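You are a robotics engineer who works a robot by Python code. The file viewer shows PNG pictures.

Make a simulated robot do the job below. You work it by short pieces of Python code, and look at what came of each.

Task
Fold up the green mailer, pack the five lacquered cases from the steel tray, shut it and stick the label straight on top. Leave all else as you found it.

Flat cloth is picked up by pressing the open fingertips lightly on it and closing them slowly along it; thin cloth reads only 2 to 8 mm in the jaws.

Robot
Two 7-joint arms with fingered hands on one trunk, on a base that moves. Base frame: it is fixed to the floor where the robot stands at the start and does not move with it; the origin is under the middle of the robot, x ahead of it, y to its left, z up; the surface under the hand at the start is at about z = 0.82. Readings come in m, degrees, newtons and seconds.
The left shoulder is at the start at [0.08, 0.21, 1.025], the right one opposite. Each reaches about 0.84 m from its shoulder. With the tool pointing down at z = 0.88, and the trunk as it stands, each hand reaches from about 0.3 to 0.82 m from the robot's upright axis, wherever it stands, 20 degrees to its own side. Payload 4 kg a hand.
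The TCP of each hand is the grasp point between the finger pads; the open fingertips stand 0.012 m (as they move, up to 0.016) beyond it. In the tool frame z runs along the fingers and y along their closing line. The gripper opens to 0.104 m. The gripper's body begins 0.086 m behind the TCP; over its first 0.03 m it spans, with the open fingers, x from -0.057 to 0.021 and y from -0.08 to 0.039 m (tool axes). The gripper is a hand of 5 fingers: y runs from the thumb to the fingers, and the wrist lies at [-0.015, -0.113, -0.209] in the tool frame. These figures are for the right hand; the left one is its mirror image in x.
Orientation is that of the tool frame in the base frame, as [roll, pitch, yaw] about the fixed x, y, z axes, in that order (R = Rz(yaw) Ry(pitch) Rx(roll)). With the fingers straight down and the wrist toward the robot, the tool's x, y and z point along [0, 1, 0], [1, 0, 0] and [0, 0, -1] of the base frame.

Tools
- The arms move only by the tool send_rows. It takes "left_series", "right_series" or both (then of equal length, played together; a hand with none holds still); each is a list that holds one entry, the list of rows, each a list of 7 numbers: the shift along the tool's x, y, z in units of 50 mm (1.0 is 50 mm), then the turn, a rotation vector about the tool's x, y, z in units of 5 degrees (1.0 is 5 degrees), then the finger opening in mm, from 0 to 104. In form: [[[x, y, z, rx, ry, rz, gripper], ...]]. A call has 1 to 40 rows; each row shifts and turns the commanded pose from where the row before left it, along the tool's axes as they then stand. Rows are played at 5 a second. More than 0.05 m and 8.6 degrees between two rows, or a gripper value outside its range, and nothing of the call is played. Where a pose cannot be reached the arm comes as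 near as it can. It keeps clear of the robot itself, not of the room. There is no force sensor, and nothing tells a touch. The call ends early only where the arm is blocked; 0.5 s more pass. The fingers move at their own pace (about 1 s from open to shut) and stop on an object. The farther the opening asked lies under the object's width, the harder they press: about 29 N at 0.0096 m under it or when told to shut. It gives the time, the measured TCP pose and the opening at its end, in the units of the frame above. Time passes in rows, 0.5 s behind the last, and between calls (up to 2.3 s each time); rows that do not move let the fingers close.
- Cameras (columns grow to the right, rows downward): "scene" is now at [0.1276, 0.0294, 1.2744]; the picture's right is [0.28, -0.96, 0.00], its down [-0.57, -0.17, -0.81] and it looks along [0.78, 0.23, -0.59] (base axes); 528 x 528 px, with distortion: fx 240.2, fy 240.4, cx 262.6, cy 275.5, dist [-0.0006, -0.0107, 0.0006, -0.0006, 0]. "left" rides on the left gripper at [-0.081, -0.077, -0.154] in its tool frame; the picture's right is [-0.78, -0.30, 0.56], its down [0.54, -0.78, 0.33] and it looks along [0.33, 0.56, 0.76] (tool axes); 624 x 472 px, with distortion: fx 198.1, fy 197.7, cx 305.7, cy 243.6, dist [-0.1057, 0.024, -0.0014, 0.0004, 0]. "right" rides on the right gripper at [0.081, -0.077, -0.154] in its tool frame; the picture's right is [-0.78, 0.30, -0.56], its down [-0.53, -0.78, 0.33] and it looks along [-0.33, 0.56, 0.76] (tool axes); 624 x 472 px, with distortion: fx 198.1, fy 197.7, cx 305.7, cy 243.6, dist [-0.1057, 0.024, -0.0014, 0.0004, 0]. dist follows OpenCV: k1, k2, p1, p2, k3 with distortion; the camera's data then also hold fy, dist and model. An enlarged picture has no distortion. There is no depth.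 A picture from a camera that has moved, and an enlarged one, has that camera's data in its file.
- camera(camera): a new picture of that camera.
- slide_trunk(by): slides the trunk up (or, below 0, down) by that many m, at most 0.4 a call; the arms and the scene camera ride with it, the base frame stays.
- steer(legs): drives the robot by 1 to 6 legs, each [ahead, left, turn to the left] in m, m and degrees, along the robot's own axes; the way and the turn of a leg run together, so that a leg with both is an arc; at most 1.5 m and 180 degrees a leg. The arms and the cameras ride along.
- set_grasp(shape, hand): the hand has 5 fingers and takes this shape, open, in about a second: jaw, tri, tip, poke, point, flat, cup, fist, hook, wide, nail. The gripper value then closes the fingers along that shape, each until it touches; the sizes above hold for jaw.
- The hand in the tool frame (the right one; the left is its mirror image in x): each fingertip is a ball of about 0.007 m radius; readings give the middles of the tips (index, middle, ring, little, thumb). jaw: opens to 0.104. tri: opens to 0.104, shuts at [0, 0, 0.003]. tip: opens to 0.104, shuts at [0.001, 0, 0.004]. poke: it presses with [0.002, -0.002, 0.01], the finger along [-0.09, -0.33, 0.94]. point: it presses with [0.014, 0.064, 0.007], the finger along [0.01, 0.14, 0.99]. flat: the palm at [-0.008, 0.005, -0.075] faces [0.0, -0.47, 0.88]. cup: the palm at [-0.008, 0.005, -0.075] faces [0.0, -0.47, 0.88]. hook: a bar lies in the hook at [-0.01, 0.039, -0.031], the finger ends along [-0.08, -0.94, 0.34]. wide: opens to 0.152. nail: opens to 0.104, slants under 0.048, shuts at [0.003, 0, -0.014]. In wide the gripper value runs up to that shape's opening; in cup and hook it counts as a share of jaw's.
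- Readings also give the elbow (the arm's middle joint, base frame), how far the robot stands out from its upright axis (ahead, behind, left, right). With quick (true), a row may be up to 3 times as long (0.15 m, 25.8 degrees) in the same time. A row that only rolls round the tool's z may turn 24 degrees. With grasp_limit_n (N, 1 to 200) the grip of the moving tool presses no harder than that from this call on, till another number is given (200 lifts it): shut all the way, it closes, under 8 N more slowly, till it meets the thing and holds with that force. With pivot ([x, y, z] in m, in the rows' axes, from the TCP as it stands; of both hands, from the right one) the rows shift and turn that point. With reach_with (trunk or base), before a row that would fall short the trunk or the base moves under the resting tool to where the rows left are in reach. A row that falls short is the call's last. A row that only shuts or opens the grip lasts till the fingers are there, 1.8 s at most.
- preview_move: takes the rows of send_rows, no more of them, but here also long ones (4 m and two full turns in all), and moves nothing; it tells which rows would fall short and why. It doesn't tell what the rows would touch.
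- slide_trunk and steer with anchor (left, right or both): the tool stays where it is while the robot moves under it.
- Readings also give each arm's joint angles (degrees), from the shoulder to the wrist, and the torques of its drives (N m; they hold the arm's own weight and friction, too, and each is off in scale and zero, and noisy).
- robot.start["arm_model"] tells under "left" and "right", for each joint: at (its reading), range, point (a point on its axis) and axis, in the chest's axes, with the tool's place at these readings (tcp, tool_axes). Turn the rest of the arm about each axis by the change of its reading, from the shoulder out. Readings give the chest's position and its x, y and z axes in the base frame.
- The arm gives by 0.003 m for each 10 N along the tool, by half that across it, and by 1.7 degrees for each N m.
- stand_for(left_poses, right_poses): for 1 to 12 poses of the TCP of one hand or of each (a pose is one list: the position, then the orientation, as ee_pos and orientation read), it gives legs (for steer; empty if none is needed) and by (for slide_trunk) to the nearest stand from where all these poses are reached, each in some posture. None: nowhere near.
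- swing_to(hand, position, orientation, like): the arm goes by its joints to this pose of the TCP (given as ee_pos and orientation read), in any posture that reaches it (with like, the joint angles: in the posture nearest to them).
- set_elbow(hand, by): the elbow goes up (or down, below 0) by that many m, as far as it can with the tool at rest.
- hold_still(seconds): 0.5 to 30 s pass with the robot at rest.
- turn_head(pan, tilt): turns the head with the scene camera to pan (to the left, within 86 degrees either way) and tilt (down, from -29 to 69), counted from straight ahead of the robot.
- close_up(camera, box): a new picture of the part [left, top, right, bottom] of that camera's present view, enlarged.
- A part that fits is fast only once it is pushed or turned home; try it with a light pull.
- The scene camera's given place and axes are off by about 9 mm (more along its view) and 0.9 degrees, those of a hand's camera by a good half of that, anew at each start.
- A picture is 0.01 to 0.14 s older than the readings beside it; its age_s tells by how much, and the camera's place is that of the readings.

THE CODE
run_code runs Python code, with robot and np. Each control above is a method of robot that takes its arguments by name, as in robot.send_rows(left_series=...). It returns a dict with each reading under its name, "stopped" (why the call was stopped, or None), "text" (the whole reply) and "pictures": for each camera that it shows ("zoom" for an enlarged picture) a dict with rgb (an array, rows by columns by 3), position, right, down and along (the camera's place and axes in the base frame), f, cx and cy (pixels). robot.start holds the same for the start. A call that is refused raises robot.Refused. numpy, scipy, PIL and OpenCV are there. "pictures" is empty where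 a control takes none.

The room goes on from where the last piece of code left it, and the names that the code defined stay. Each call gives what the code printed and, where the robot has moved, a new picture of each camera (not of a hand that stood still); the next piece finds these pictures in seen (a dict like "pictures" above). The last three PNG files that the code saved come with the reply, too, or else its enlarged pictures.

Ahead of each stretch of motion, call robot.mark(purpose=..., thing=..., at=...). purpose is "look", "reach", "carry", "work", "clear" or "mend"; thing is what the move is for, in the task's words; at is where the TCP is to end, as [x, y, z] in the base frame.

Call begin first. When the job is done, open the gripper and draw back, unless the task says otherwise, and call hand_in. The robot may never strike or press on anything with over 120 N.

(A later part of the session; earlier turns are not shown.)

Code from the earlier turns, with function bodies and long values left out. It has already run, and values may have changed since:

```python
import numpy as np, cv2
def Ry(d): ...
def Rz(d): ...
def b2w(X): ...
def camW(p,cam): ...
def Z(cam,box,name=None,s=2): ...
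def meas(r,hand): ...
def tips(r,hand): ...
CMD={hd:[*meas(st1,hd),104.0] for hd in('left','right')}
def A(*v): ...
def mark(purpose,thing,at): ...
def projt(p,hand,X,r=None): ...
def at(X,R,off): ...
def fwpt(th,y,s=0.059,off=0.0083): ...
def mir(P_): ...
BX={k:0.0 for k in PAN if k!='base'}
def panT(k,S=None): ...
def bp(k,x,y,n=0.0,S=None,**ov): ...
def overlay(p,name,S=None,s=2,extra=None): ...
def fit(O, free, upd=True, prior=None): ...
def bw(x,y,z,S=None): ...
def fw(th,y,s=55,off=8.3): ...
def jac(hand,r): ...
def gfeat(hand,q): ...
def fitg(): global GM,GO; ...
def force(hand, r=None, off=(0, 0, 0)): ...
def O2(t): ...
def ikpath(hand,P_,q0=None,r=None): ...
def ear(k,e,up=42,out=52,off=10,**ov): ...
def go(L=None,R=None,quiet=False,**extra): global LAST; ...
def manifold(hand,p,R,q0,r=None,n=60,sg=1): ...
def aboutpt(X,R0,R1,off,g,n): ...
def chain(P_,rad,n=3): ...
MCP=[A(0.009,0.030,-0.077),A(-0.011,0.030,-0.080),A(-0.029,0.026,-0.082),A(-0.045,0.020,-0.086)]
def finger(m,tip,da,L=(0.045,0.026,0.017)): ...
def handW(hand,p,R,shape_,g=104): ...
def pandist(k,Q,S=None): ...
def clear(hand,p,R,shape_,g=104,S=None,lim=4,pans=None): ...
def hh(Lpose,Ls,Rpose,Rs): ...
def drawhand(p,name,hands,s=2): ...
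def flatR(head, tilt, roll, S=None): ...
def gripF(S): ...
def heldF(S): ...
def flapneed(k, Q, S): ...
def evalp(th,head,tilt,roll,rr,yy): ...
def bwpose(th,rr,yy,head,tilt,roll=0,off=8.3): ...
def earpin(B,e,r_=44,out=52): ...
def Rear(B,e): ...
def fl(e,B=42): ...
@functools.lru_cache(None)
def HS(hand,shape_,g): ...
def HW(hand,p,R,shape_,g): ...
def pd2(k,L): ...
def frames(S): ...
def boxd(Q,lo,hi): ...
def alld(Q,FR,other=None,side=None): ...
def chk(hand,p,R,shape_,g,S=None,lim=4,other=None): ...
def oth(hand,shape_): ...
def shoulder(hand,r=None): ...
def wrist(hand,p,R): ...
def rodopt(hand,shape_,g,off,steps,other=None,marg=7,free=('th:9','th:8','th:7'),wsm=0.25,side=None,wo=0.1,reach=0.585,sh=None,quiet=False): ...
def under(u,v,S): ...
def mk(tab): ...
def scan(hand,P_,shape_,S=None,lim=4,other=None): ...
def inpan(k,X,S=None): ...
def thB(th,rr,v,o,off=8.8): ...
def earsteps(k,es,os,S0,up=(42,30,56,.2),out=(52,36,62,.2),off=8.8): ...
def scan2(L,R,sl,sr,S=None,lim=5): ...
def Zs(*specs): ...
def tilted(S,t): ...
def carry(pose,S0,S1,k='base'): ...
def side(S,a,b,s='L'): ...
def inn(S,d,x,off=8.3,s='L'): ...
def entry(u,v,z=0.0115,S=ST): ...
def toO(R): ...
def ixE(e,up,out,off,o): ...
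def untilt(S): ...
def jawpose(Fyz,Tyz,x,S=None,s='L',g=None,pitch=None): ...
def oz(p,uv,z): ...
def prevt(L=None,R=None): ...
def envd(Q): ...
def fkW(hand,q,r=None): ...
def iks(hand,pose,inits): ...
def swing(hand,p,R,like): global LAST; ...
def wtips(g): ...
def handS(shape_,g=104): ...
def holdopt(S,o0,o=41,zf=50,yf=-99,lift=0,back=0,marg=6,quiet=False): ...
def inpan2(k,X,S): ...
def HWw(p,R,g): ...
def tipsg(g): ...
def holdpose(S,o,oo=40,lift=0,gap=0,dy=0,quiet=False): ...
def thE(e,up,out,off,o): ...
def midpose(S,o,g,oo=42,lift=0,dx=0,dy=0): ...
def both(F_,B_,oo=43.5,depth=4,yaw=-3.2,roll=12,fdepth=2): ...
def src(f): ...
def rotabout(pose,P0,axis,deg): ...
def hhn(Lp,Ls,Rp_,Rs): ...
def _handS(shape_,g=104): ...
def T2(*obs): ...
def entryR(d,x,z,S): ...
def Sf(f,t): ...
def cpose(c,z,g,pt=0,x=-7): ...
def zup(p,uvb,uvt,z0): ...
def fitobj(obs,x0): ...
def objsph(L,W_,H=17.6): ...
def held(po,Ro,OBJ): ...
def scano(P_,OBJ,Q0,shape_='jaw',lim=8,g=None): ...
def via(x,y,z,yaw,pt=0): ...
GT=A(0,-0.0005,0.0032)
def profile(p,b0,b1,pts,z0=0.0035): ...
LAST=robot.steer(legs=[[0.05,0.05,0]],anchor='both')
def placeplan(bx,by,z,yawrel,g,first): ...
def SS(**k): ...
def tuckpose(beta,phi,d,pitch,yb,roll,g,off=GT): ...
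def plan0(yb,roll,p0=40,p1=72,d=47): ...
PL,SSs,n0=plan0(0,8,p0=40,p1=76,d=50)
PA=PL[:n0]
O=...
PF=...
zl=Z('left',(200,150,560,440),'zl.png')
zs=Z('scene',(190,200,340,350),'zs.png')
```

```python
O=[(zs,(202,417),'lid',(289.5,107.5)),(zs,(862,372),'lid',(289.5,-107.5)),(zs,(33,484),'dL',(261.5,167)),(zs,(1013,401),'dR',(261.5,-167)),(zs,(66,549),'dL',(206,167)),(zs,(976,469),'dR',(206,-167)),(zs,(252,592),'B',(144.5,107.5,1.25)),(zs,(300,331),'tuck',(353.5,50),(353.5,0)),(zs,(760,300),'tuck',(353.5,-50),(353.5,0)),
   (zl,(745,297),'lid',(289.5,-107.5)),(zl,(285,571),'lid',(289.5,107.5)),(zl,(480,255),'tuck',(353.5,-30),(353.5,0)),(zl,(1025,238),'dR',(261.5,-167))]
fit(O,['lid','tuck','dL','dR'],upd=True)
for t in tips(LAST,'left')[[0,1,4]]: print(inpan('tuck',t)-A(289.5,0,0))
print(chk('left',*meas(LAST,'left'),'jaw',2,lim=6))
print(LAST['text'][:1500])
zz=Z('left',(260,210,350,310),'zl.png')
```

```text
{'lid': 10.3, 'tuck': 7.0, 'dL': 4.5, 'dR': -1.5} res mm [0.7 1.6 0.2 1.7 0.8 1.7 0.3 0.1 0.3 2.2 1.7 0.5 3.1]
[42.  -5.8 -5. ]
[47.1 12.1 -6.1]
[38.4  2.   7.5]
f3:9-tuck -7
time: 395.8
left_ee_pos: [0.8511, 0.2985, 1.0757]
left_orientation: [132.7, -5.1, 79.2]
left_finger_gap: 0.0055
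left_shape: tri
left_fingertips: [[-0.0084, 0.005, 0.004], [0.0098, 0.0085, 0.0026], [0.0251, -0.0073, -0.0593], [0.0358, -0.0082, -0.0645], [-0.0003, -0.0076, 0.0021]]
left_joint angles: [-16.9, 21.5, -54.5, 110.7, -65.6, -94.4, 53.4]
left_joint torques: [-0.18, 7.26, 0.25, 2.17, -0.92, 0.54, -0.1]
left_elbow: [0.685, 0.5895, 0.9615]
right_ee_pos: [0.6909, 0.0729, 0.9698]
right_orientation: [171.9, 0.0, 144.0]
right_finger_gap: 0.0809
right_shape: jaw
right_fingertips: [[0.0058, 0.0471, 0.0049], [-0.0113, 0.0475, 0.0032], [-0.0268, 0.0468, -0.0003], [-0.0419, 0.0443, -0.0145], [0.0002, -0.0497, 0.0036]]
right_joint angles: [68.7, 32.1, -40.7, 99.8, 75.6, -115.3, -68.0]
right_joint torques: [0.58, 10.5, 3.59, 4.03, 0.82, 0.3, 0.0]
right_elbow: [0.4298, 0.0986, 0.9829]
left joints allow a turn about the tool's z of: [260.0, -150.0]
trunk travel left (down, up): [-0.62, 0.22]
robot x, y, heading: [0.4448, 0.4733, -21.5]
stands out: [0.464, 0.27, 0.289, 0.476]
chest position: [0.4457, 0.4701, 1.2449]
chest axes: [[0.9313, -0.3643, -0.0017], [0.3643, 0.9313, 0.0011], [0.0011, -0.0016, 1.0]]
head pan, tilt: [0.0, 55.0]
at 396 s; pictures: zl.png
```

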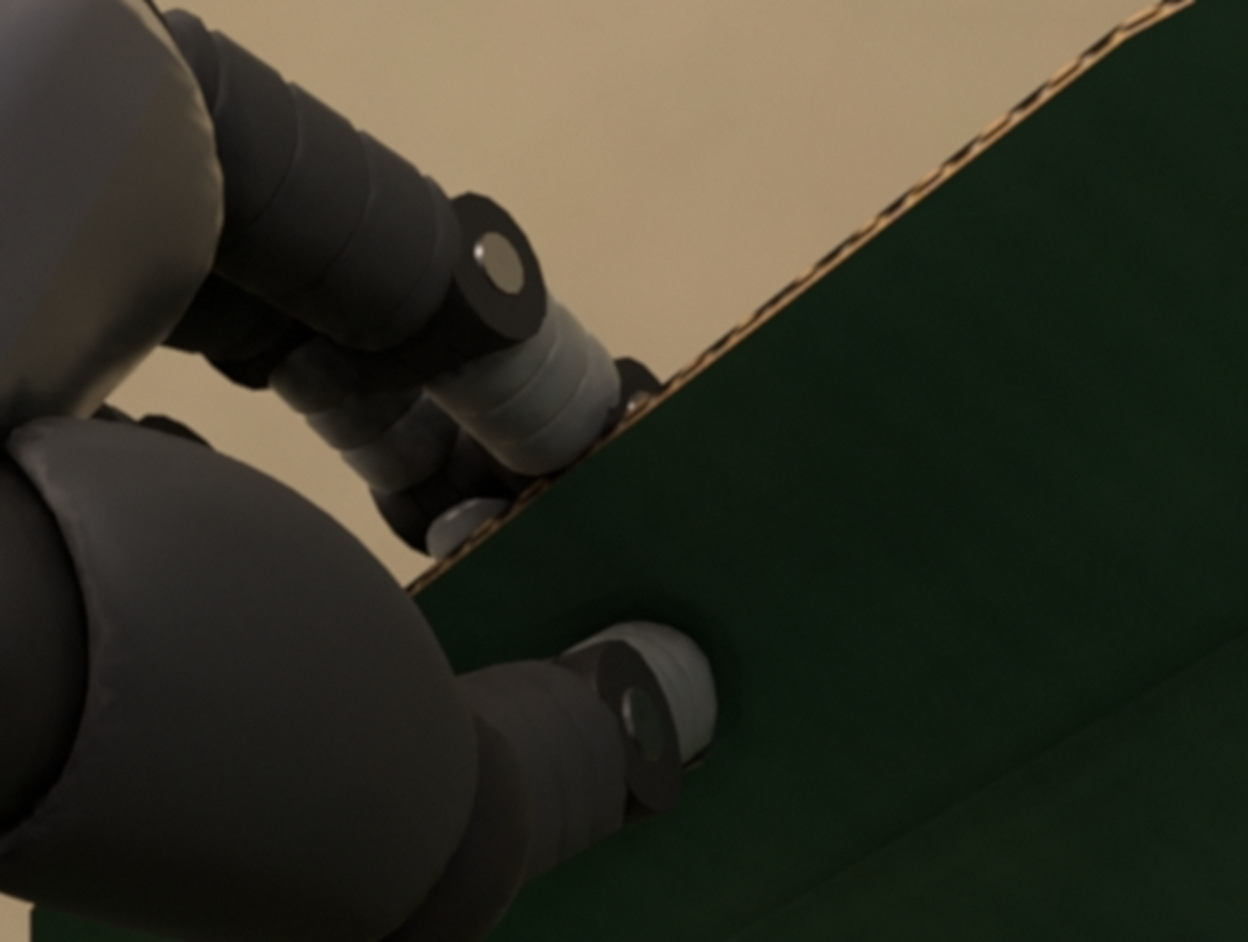

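```python
PF=[tuckpose(b,ph,d,pt,1,8,0) for b,ph,d,pt in[(11,10,40.5,53),(17,9,40,60),(24,8,40,66),(32,6.5,39.5,72),(41,5,39.5,77),(50,4,39.5,80)]]
PF2=[tuckpose(b,ph,d,pt,1,8,0) for b,ph,d,pt in[(60,3,40,82),(70,3,40,83),(80,3,40,84),(90,3,40,85)]]
print(prevt(PF+PF2),ikpath('left',PF+PF2)[-1],wrist('left',*PF2[-1][:2]).round(3),(PF[0][0]-CMD['left'][0]).round(4))
go(PF,grasp_limit_n=24); print(force('left'),LAST['left_fingertips'],b2w(np.array(LAST['left_elbow'])).round(3))
zl=Z('left',(200,150,560,440),'zl.png'); zs=Z('scene',(190,200,340,350),'zs.png')
overlay(zl,'ov.png',S=SS(lid=4,tuck=50))
```

```text
every row is in reach (array([ -15.,    3.,  -49.,   83., -121.,  -81.,  101.]), np.float64(0.0), np.float64(0.0)) [-0.187  0.024  0.121] [-0.0029  0.0008  0.0011]
left p [0.0326 0.056  0.2427] err mm [-1.9  0.5  2.2] rot [-0.7  0.1 -0.4] gap 0.002 q [  -2.    4.  -64.   93. -113.  -78.   90.] tq [0.24, 3.97, -0.08, 4.12, -1.45, -0.13, -0.19]
[-1.5  0.8 -1.7] [[-0.0109, 0.0034, 0.0042], [0.0071, 0.0081, 0.0021], [0.0255, -0.005, -0.0649], [0.0365, -0.0054, -0.0696], [-0.001, -0.0073, 0.0019]] [-0.309  0.299  0.127]
at 398 s; pictures: scene, left, zl.png, zs.png, ov.png
```

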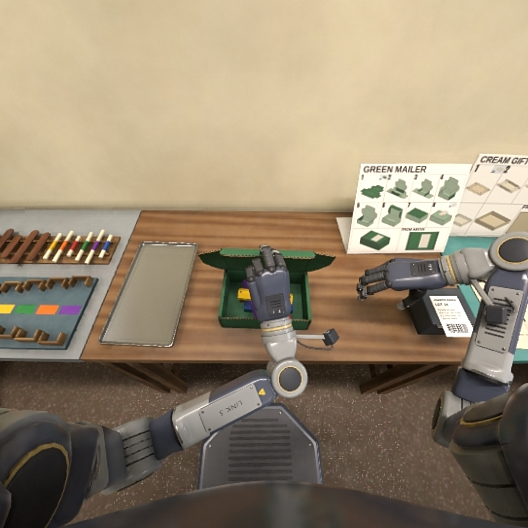

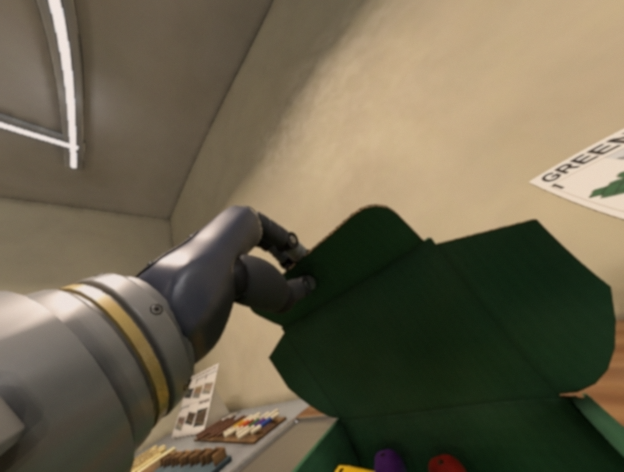

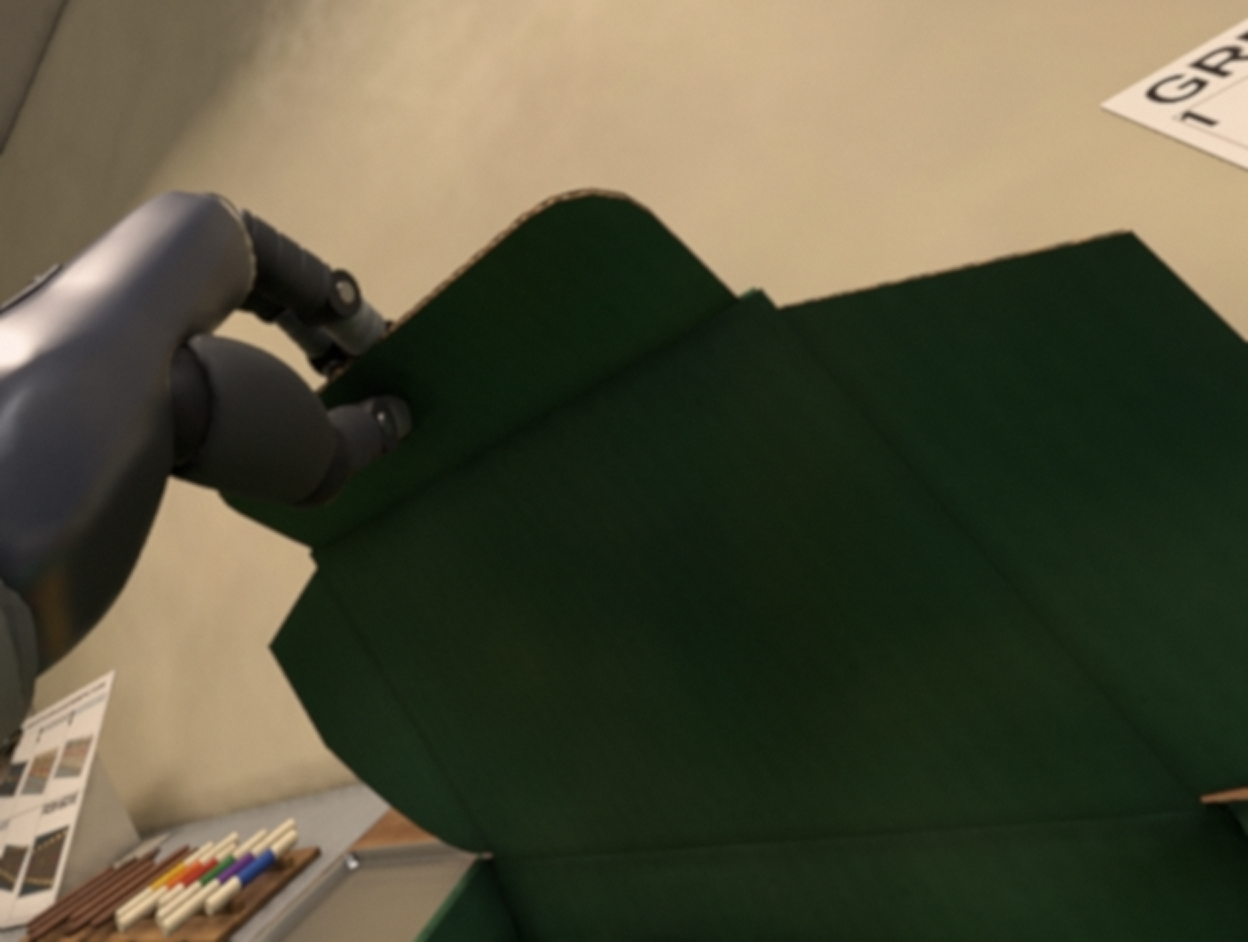

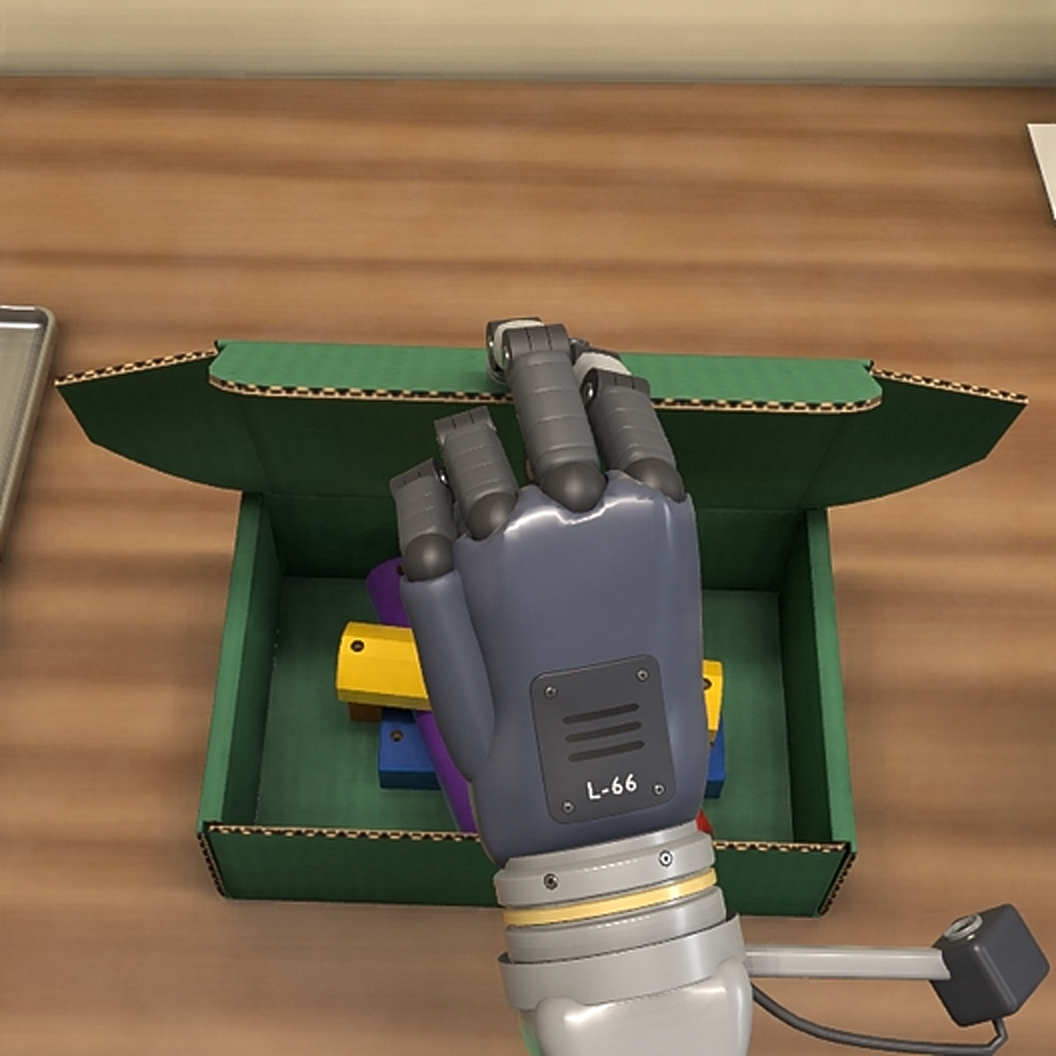

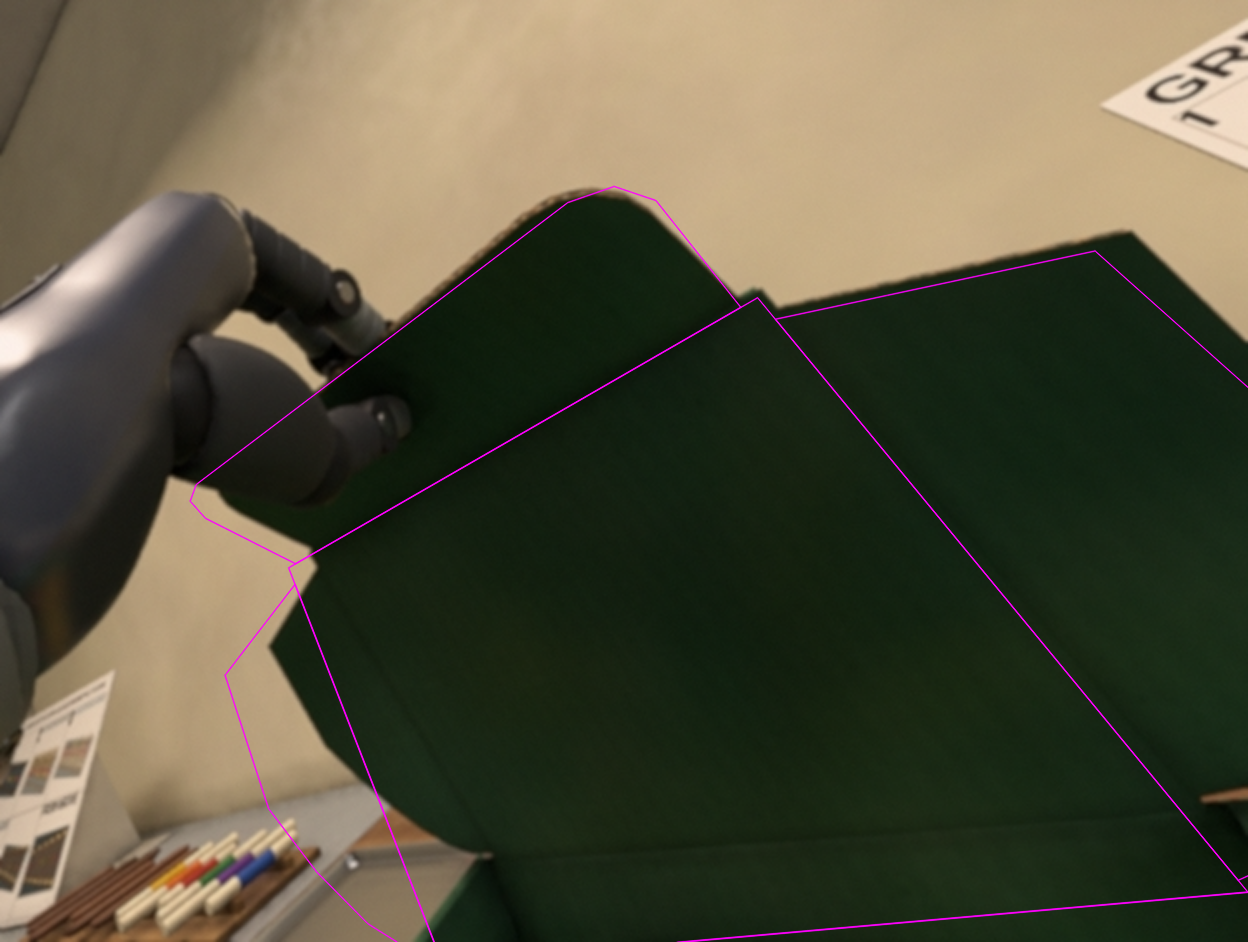

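```python
O=[(zs,(217,343),'lid',(289.5,107.5)),(zs,(871,361),'lid',(289.5,-107.5)),(zs,(57,383),'dL',(261.5,167)),(zs,(1027,401),'dR',(261.5,-167)),(zs,(93,443),'dL',(206,167)),(zs,(986,460),'dR',(206,-167)),(zs,(300,390),'tuck',(353.5,50),(353.5,0)),(zs,(760,405),'tuck',(353.5,-50),(353.5,0)),
   (zs,(225,897),'base',(-74.7,117.7)),(zs,(820,915),'base',(-74.7,-117.7)),(zs,(208,828),'F',(-143,115)),(zs,(848,848),'F',(-143,-115)),(zs,(283,577),'base',(73.5,110.4,1.25)),(zs,(779,592),'base',(73.5,-110.4,1.25)),(zs,(270,494),'B',(144.5,107.5,1.25)),(zs,(803,509),'B',(144.5,-107.5,1.25)),
   (zl,(761,289),'lid',(289.5,-107.5)),(zl,(310,553),'lid',(289.5,107.5)),(zl,(480,255),'tuck',(353.5,-30),(353.5,0)),(zl,(1131,231),'dR',(261.5,-167)),(zl,(270,648),'dL',(261.5,167)),(zl,(1203,799),'B',(144.5,-107.5)),(zl,(491,855),'B',(144.5,107.5))]
BX.update(tuck=30,lid=20,x=45,yaw=-2)
fit(O,['x','y','z','yaw','ry','lid','tuck','dL','dR'],upd=False)
fit(O,['x','y','yaw','lid','tuck','dL','dR'],upd=True)
for t in tips(LAST,'left')[[0,1,4]]: print(inpan('tuck',t)-A(289.5,0,0))
```

```text
{'x': 38.4, 'y': 56.8, 'z': 6.8, 'yaw': -2.3, 'ry': -1.5, 'lid': 14.5, 'tuck': 37.2, 'dL': 4.4, 'dR': 2.2} res mm [1.9 1.  2.6 0.6 2.2 0.9 0.9 0.  1.5 0.6 0.9 1.2 1.9 0.4 1.  3.  2.1 1.3 1.7 2.8 0.4 1.9 5.7]
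{'x': 40.6, 'y': 57.4, 'yaw': -1.8, 'lid': 15.9, 'tuck': 34.8, 'dL': 2.4, 'dR': 0.5} res mm [ 2.   3.1  1.7  4.   1.6  5.4  0.5  2.5  1.6  1.7  0.9  4.6  4.   2.7  1.1  5.8  7.3  9.6  6.1  9.1  8.8 11.1 15.6]
[ 48.6 -11.1  -4.5]
[56.1  6.  -5.1]
[47.2 -2.4  7.3]
at 398 s; pictures: none, as the robot has not moved
```

```python
fit(O,['x','y','z','yaw','ry','rx','lid','tuck','dL','dR'],upd=True)
for t in tips(LAST,'left')[[0,1,4]]: print(inpan('tuck',t)-A(289.5,0,0))
BX.update(z=2,ry=0,rx=0)
Rnow=CMD['left'][1]; pm,Rm=meas(LAST,'left')
def tp2(b,ph,d,dp,f):
    R=Rz(-3*f)@Rz(BX['yaw'])@Ry(-dp)@Rz(-BX['yaw'])@Rnow
    return (at(bp('tuck',289.5+d,-2.5,0,S=SS(lid=ph,tuck=b)),R,GT)+A(0.001,0,-0.002),R,0)
PF=[tp2(*a) for a in[(39,12.5,45,0,.1),(45,9,44,0,.3),(52,5.5,43.5,0,.5),(60,2.5,43,1,.7),(69,1,43,2,.9),(78,0,43,3,1),(87,0,43,4,1)]]
print(CMD['left'][0].round(4),[w[0].round(4) for w in PF],prevt(PF))
go(PF[:4]); print(force('left'),LAST['left_fingertips'])
zl=Z('left',(200,150,560,440),'zl.png'); zs=Z('scene',(190,200,340,350),'zs.png')
overlay(zs,'ov.png',S=SS(lid=2.5,tuck=60))
```

```text
{'x': 38.4, 'y': 57.2, 'z': 6.9, 'yaw': -2.2, 'ry': -1.5, 'rx': 0.3, 'lid': 14.6, 'tuck': 37.0, 'dL': 4.7, 'dR': 1.3} res mm [1.6 0.9 2.4 0.7 2.3 1.5 0.8 0.  1.6 0.4 0.8 1.3 2.5 0.8 1.4 3.3 1.5 0.7 1.5 2.9 0.9 1.5 4.5]
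[40.6 -9.6 -3.9]
[48.2  7.5 -4.7]
[39.8 -0.9  8. ]
[0.0345 0.0555 0.2405] [array([0.0434, 0.0538, 0.2401]), array([0.0517, 0.0535, 0.2397]), array([0.0594, 0.0532, 0.2383]), array([0.0655, 0.053 , 0.2353]), array([0.067 , 0.053 , 0.2302]), array([0.0679, 0.053 , 0.2244]), array([0.067 , 0.053 , 0.2177])] every row is in reach
left p [0.0628 0.0528 0.2384] err mm [-2.7 -0.3  3.1] rot [-0.6  0.1 -0.3] gap 0.0033 q [  -1.    8.  -62.   89. -112.  -74.   95.] tq [1.03, 4.32, 0.76, 3.11, -0.61, -0.38, -0.12]
[ 0.6  1.7 -4.4] [[-0.0081, 0.0046, 0.0042], [0.01, 0.0088, 0.0015], [0.0251, -0.004, -0.0646], [0.0365, -0.0054, -0.0696], [0.0007, -0.0065, 0.0003]]
at 399 s; pictures: scene, left, zl.png, zs.png, ov.png
```

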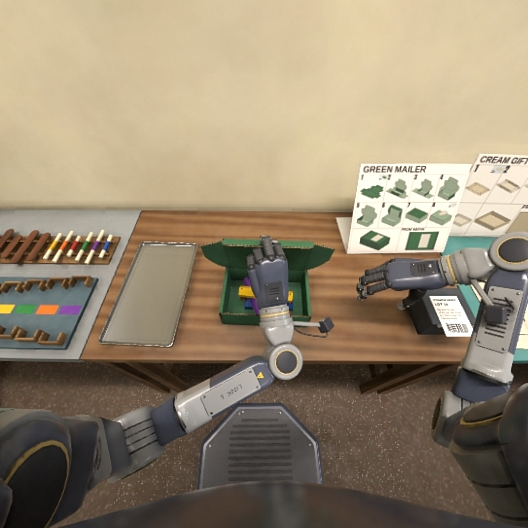

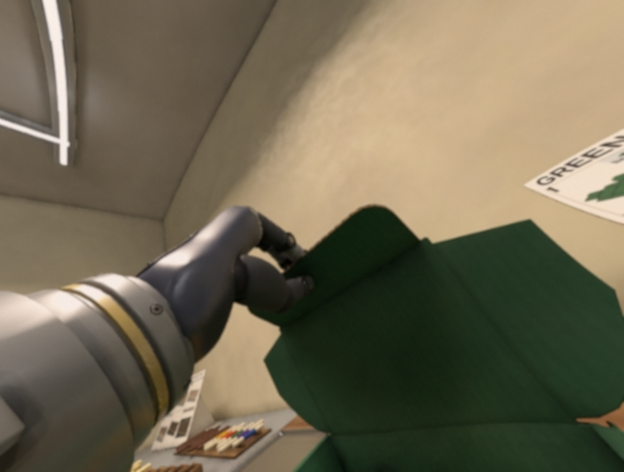

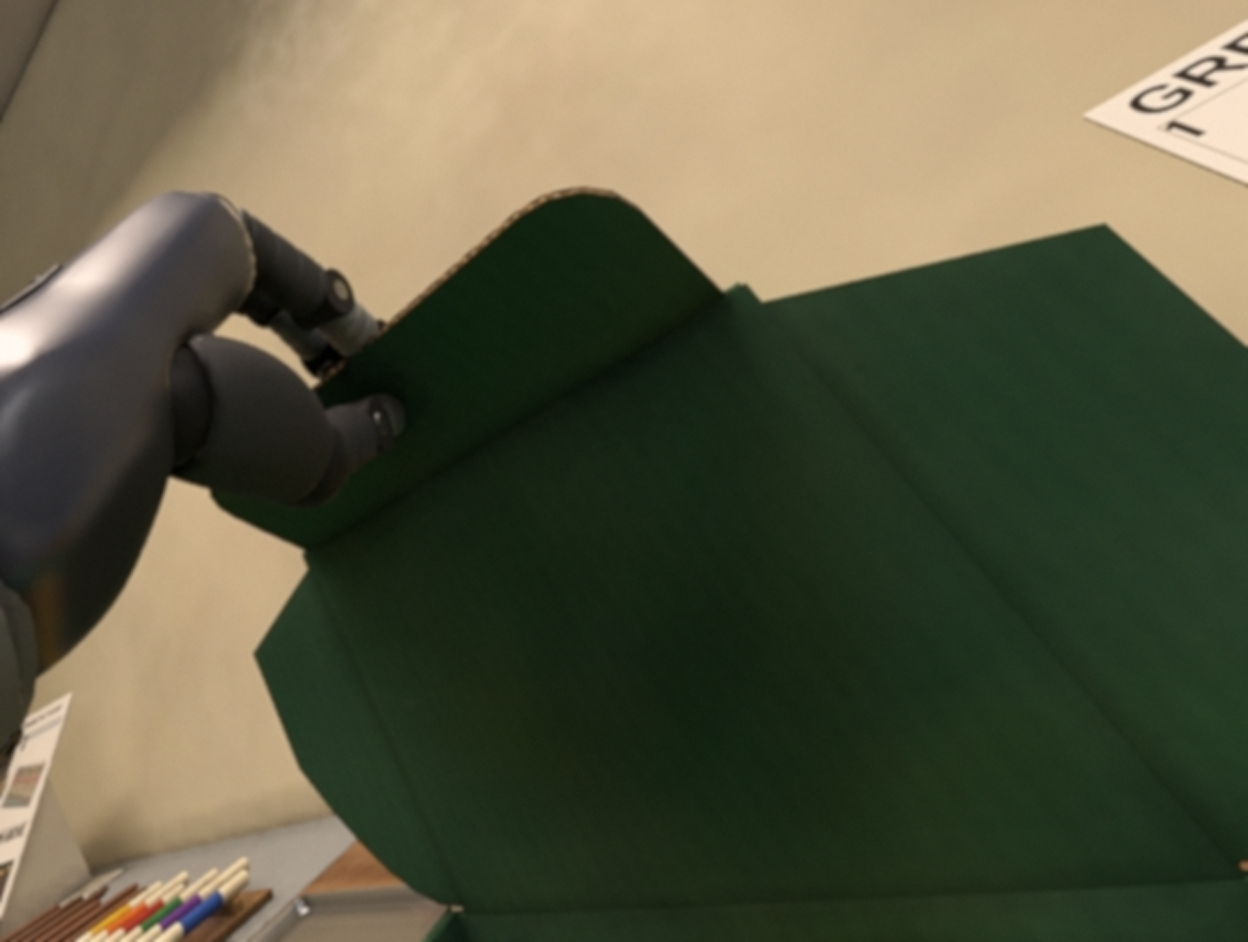

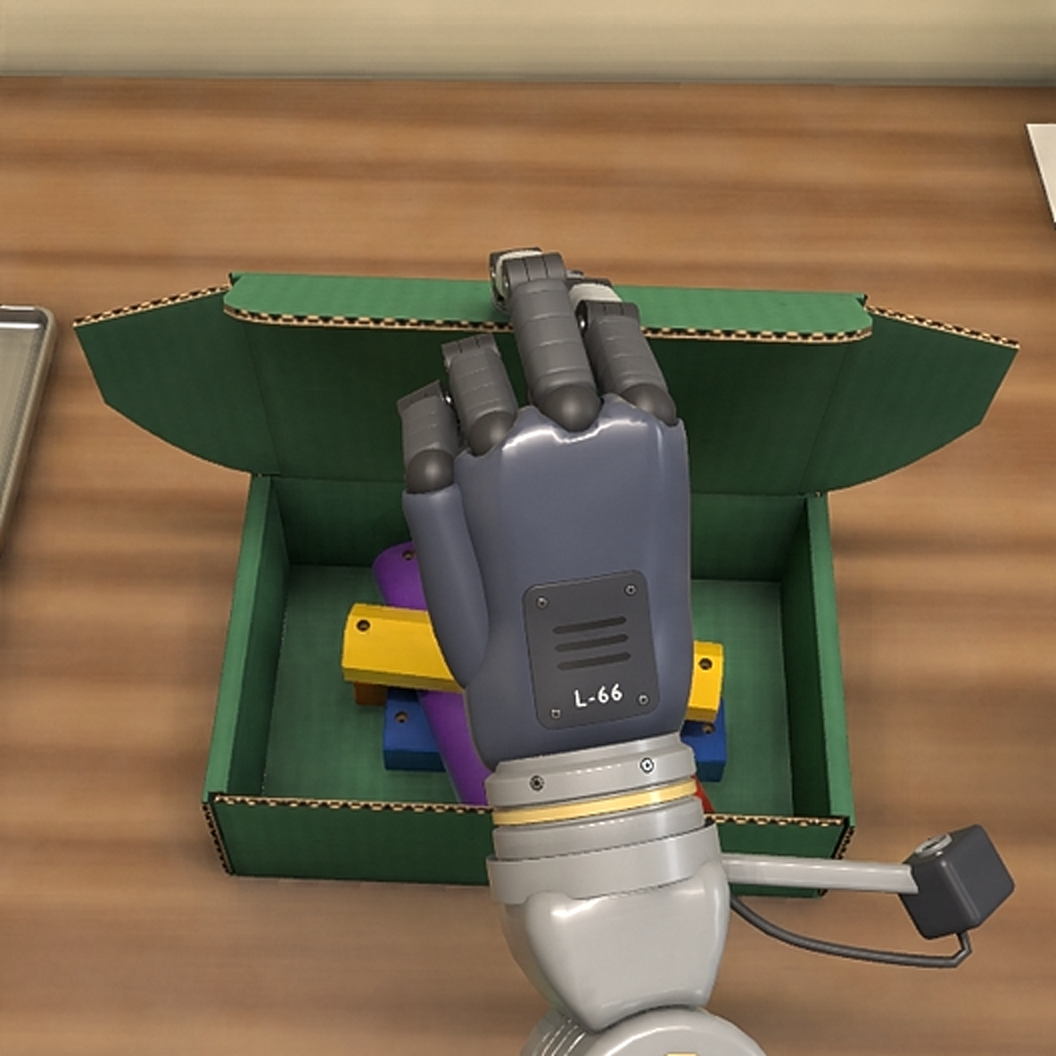

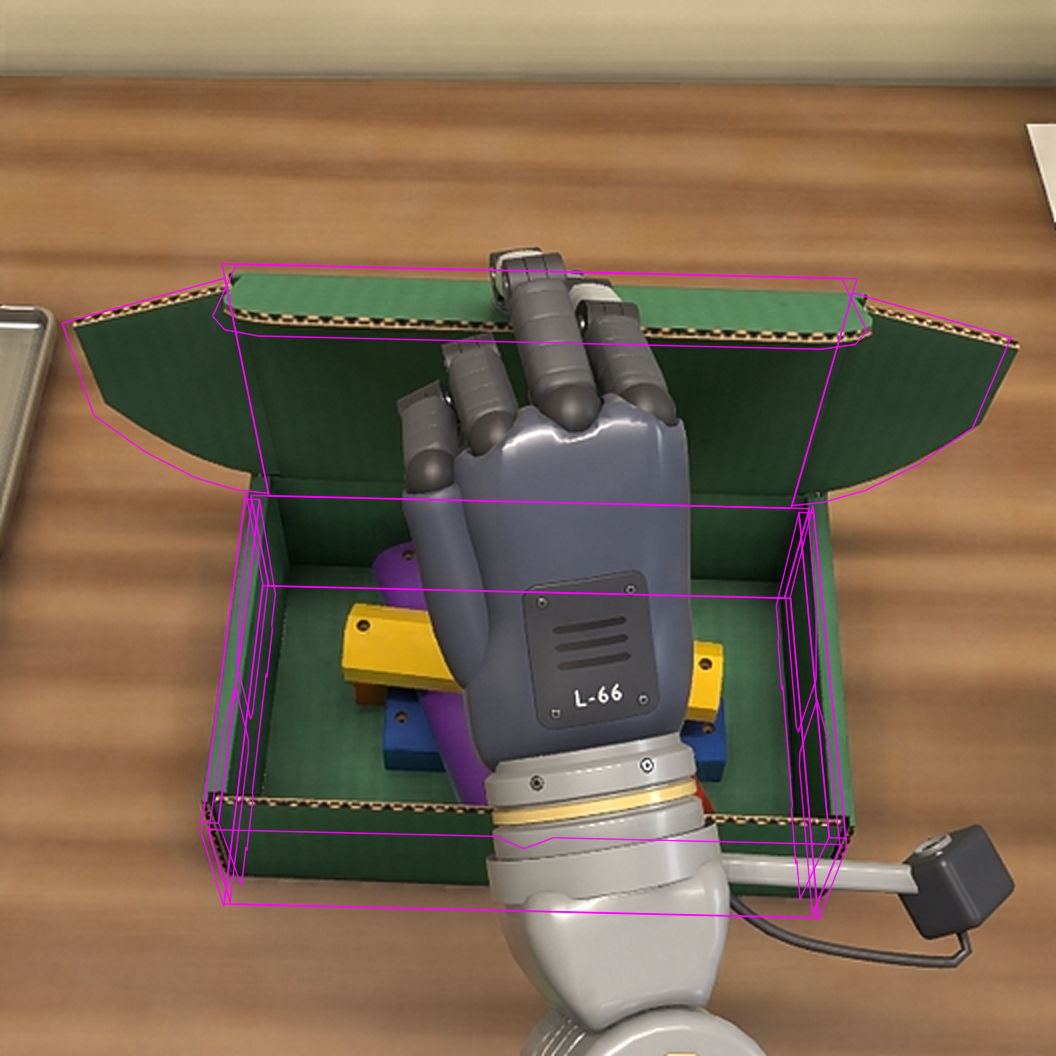

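```python
O=[(zs,(231,274),'lid',(289.5,107.5)),(zs,(866,296),'lid',(289.5,-107.5)),(zs,(75,324),'dL',(261.5,167)),(zs,(1018,346),'dR',(261.5,-167)),(zs,(106,403),'dL',(206,167)),(zs,(979,425),'dR',(206,-167)),(zs,(300,322),'tuck',(353.5,50),(353.5,0)),(zs,(760,337),'tuck',(353.5,-50),(353.5,0)),
   (zs,(229,875),'base',(-74.7,117.7)),(zs,(823,895),'base',(-74.7,-117.7)),(zs,(215,799),'F',(-143,115)),(zs,(845,823),'F',(-143,-115)),(zs,(289,564),'base',(73.5,110.4,1.25)),(zs,(782,582),'base',(73.5,-110.4,1.25)),(zs,(278,476),'B',(144.5,107.5,1.25)),(zs,(803,494),'B',(144.5,-107.5,1.25)),
   (zl,(744,285),'lid',(289.5,-107.5)),(zl,(303,554),'lid',(289.5,107.5)),(zl,(480,245),'tuck',(353.5,-30),(353.5,0)),(zl,(1105,224),'dR',(261.5,-167)),(zl,(255,654),'dL',(261.5,167)),(zl,(463,909),'B',(144.5,107.5))]
BX.update(tuck=48,lid=8,x=49)
fit(O,['x','y','z','yaw','ry','rx','lid','tuck','dL','dR'],upd=False)
fit(O,['x','y','yaw','lid','tuck','dL','dR'],upd=True)
for t in tips(LAST,'left')[[0,1,4]]: print(inpan('tuck',t)-A(289.5,0,0))
pm,Rm=meas(LAST,'left'); print(inpan('tuck',pm+Rm@GT)-A(289.5,0,0))
```

```text
{'x': 47.3, 'y': 54.5, 'z': 3.6, 'yaw': -2.8, 'ry': 0.2, 'rx': -0.1, 'lid': 8.6, 'tuck': 46.4, 'dL': 3.8, 'dR': 0.7} res mm [1.1 0.7 2.  1.  1.2 0.8 0.2 0.  1.1 1.3 0.7 0.6 1.2 0.6 0.  2.4 1.3 0.4 0.4 1.3 0.7 3.2]
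{'x': 48.0, 'y': 54.7, 'yaw': -2.9, 'lid': 8.5, 'tuck': 45.5, 'dL': 3.5, 'dR': -0.5} res mm [1.  0.2 1.6 0.6 1.  1.2 0.2 0.2 1.1 1.9 0.9 1.  1.2 1.1 0.3 2.7 2.1 1.9 0.8 2.5 1.  4.7]
[40.9 -8.1 -3.9]
[48.5  9.1 -4.3]
[41.  -0.6  8.7]
[41.  -0.5  2. ]
at 399 s; pictures: none, as the robot has not moved
```

```python
Rnow=CMD['left'][1]
def tp2(b,ph,d,dp):
    R=Rz(BX['yaw'])@Ry(-dp)@Rz(-BX['yaw'])@Rnow
    return (at(bp('tuck',289.5+d,-0.5,1.5,S=SS(lid=ph,tuck=b)),R,GT)+A(0.002,0,-0.003),R,0)
PF=[tp2(*a) for a in[(54,7,41,0),(63,5.5,41,1),(72,4,41,2),(81,3,41,3),(89,2.5,41,4)]]
print(CMD['left'][0].round(4),[w[0].round(4) for w in PF],prevt(PF))
go(PF); print(force('left'),LAST['left_fingertips'])
zl=Z('left',(200,150,560,440),'zl.png'); zs=Z('scene',(190,200,340,350),'zs.png')
overlay(zs,'ov.png',S=SS(lid=2.5,tuck=89))
```

```text
[0.0655 0.053  0.2353] [array([0.0664, 0.0527, 0.232 ]), array([0.0681, 0.0526, 0.2275]), array([0.0704, 0.0525, 0.2226]), array([0.0722, 0.0524, 0.217 ]), array([0.0734, 0.0523, 0.2117])] every row is in reach
left p [0.0702 0.0551 0.2178] err mm [-3.2  2.8  6.1] rot [-0.5 -0.8 -0.3] gap 0.0025 q [  -1.   10.  -63.   80. -116.  -79.  104.] tq [-0.1, 3.11, -0.2, 1.17, 0.43, 0.39, -0.13]
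[ 0.7 -0.7 -9.5] [[-0.0122, 0.0053, 0.0041], [0.0097, 0.0062, 0.0013], [0.0251, -0.004, -0.0646], [0.0365, -0.0054, -0.0696], [-0.0003, -0.0062, 0.0023]]
at 400 s; pictures: scene, left, zl.png, zs.png, ov.png
```

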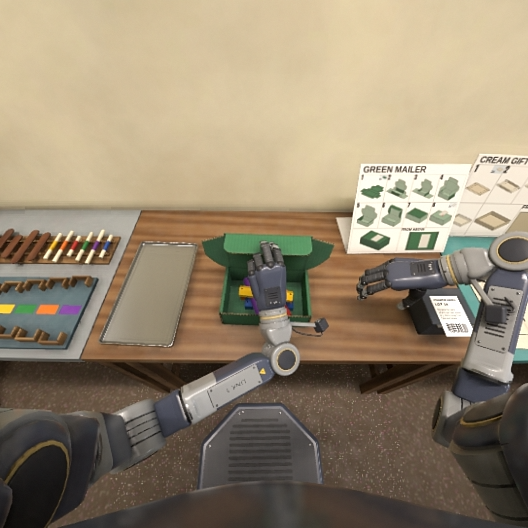

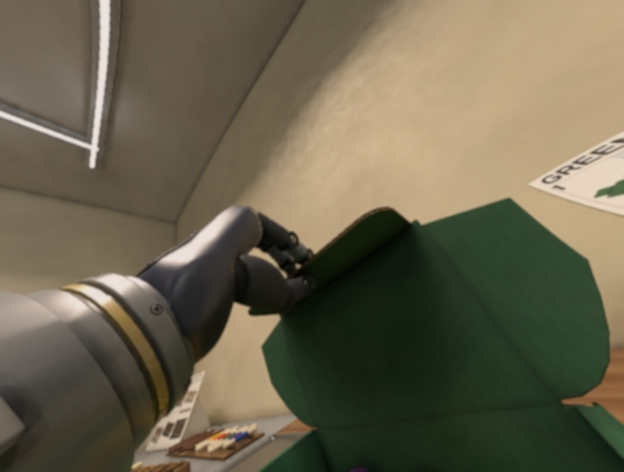

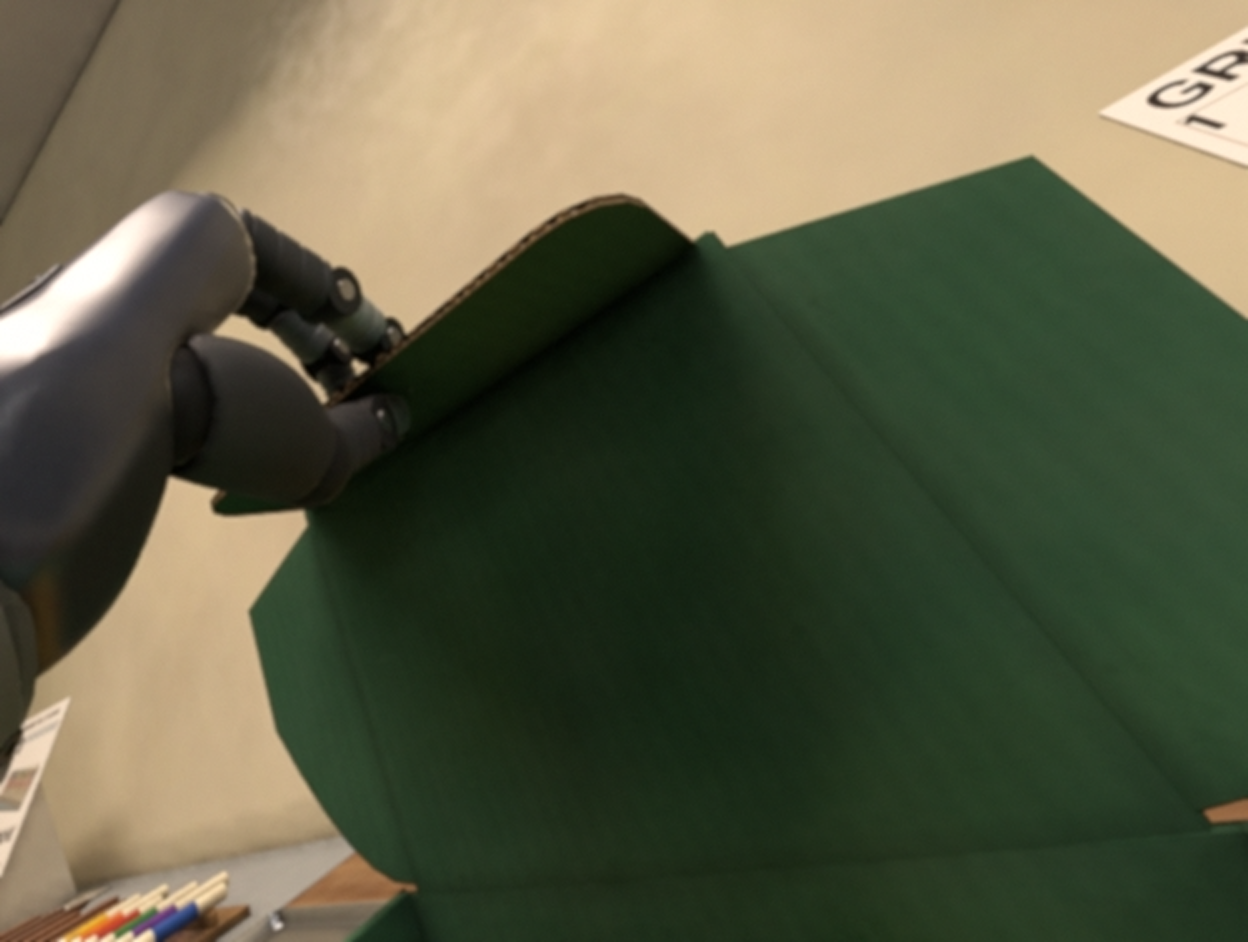

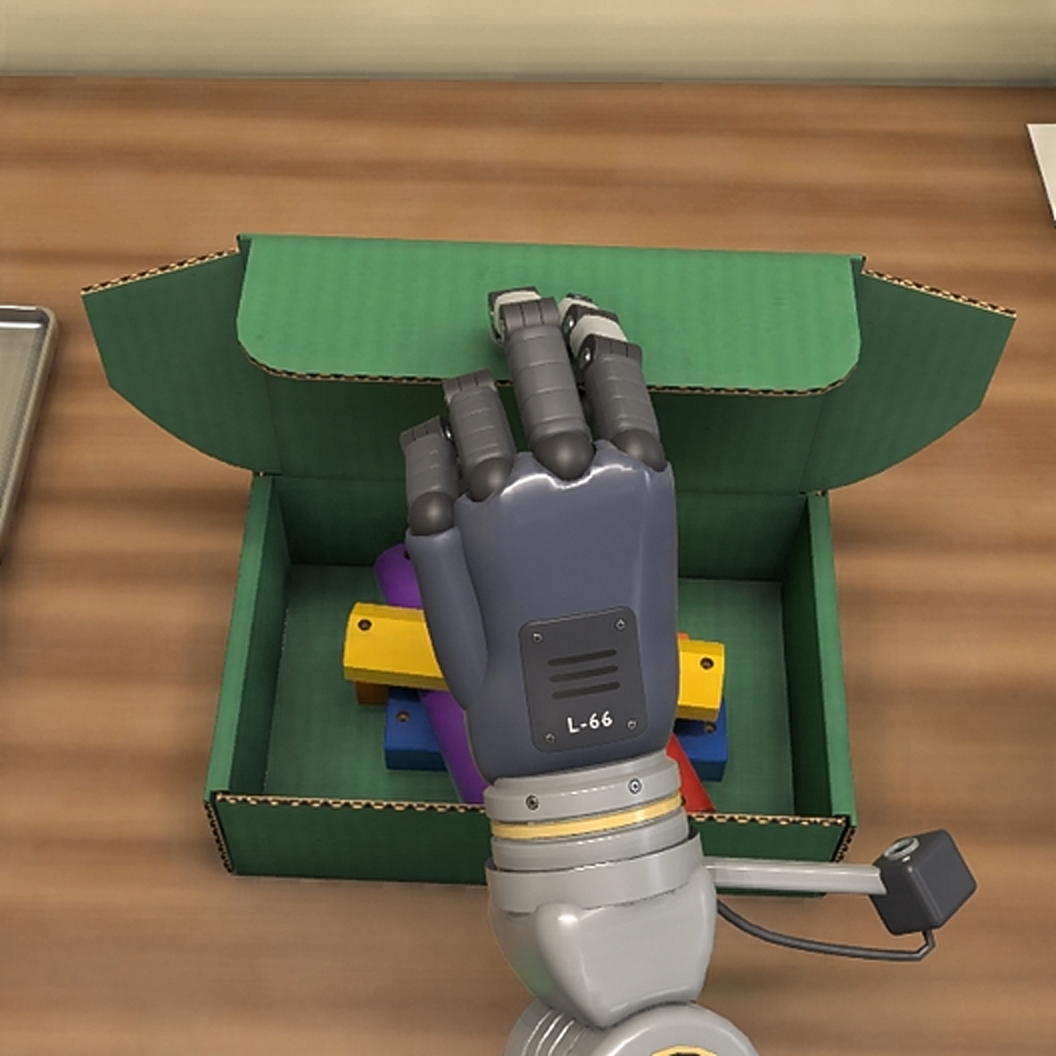

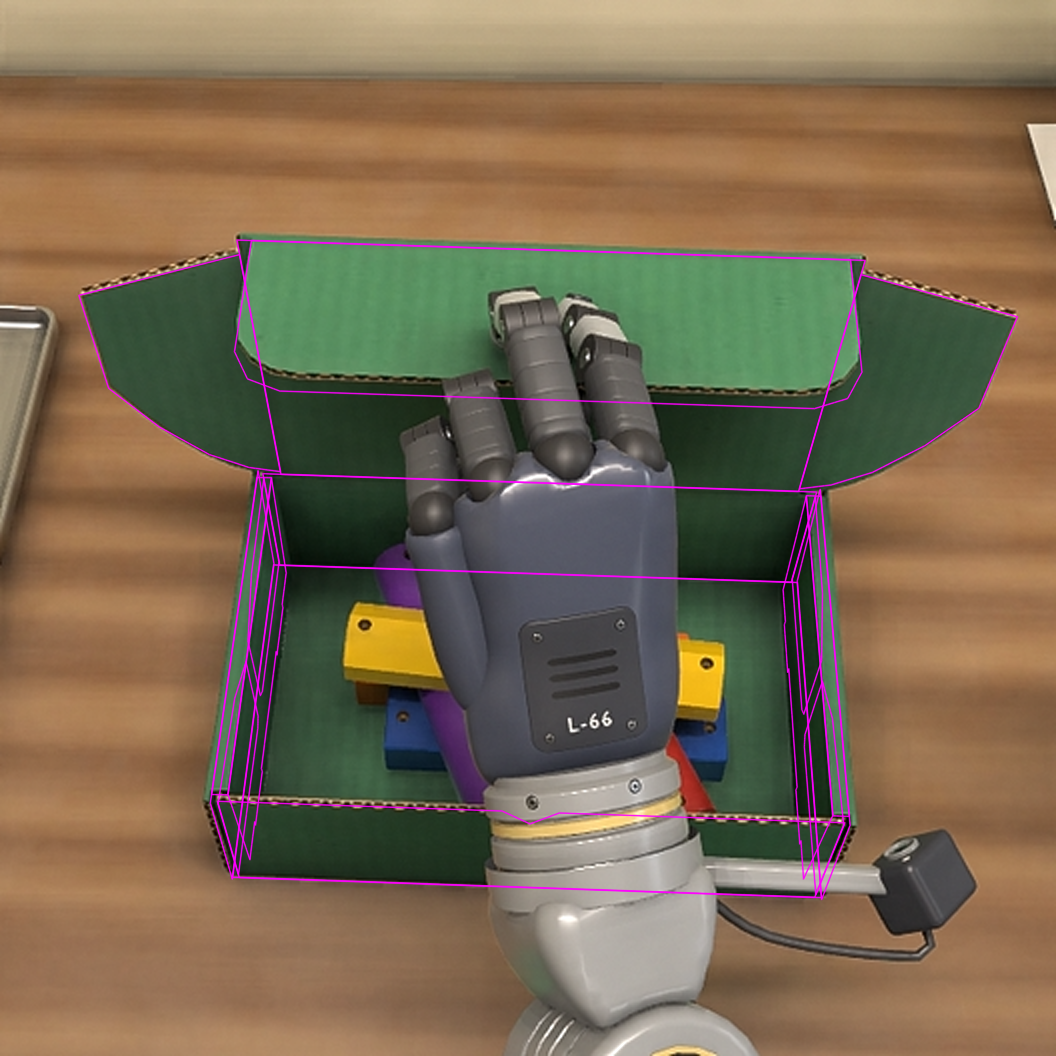

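```python
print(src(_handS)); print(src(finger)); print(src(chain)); print(MCP); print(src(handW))
O=[(zs,(238,236),'lid',(289.5,107.5)),(zs,(865,257),'lid',(289.5,-107.5)),(zs,(82,293),'dL',(261.5,167)),(zs,(1016,316),'dR',(261.5,-167)),(zs,(109,386),'dL',(206,167)),(zs,(980,408),'dR',(206,-167)),(zs,(330,377),'tuck',(353.5,50),(353.5,0)),(zs,(760,391),'tuck',(353.5,-50),(353.5,0)),
   (zs,(231,873),'base',(-74.7,117.7)),(zs,(824,895),'base',(-74.7,-117.7)),(zs,(217,798),'F',(-143,115)),(zs,(846,822),'F',(-143,-115)),(zs,(290,564),'base',(73.5,110.4,1.25)),(zs,(783,582),'base',(73.5,-110.4,1.25)),
   (zl,(710,232),'lid',(289.5,-107.5)),(zl,(480,275),'tuck',(353.5,-30),(353.5,0)),(zl,(1032,156),'dR',(261.5,-167)),(zl,(250,611),'dL',(261.5,167)),(zl,(418,888),'B',(144.5,107.5))]
BX.update(tuck=82,lid=2.5)
fit(O,['x','y','yaw','lid','tuck','dL','dR'],upd=True)
pm,Rm=meas(LAST,'left'); print(inpan('tuck',pm+Rm@GT)-A(289.5,0,0))
```

```text
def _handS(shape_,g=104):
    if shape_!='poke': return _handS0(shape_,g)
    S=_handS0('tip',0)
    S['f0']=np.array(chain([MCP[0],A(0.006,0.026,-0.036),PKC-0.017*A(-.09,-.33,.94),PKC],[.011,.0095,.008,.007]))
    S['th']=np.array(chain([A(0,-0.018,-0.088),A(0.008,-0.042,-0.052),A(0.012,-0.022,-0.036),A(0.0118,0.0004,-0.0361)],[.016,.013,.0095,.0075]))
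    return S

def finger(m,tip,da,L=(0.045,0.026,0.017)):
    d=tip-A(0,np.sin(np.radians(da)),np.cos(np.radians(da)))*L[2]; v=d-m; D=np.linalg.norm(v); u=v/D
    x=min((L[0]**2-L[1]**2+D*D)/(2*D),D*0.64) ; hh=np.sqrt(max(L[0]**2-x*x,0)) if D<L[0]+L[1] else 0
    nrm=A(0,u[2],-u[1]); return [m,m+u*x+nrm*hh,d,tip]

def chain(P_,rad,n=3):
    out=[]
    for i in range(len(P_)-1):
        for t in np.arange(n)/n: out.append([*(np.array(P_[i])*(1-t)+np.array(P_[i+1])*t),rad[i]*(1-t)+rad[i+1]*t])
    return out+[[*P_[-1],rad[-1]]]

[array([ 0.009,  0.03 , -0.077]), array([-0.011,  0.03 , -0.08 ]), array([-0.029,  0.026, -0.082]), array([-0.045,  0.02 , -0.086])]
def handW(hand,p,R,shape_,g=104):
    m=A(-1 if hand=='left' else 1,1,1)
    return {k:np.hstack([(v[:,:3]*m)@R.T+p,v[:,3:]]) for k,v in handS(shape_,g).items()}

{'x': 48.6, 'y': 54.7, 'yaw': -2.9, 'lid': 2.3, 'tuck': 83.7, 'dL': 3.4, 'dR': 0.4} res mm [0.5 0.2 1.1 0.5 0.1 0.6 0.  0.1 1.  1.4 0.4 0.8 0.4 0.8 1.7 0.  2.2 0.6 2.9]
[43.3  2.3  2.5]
at 400 s; pictures: none, as the robot has not moved
```

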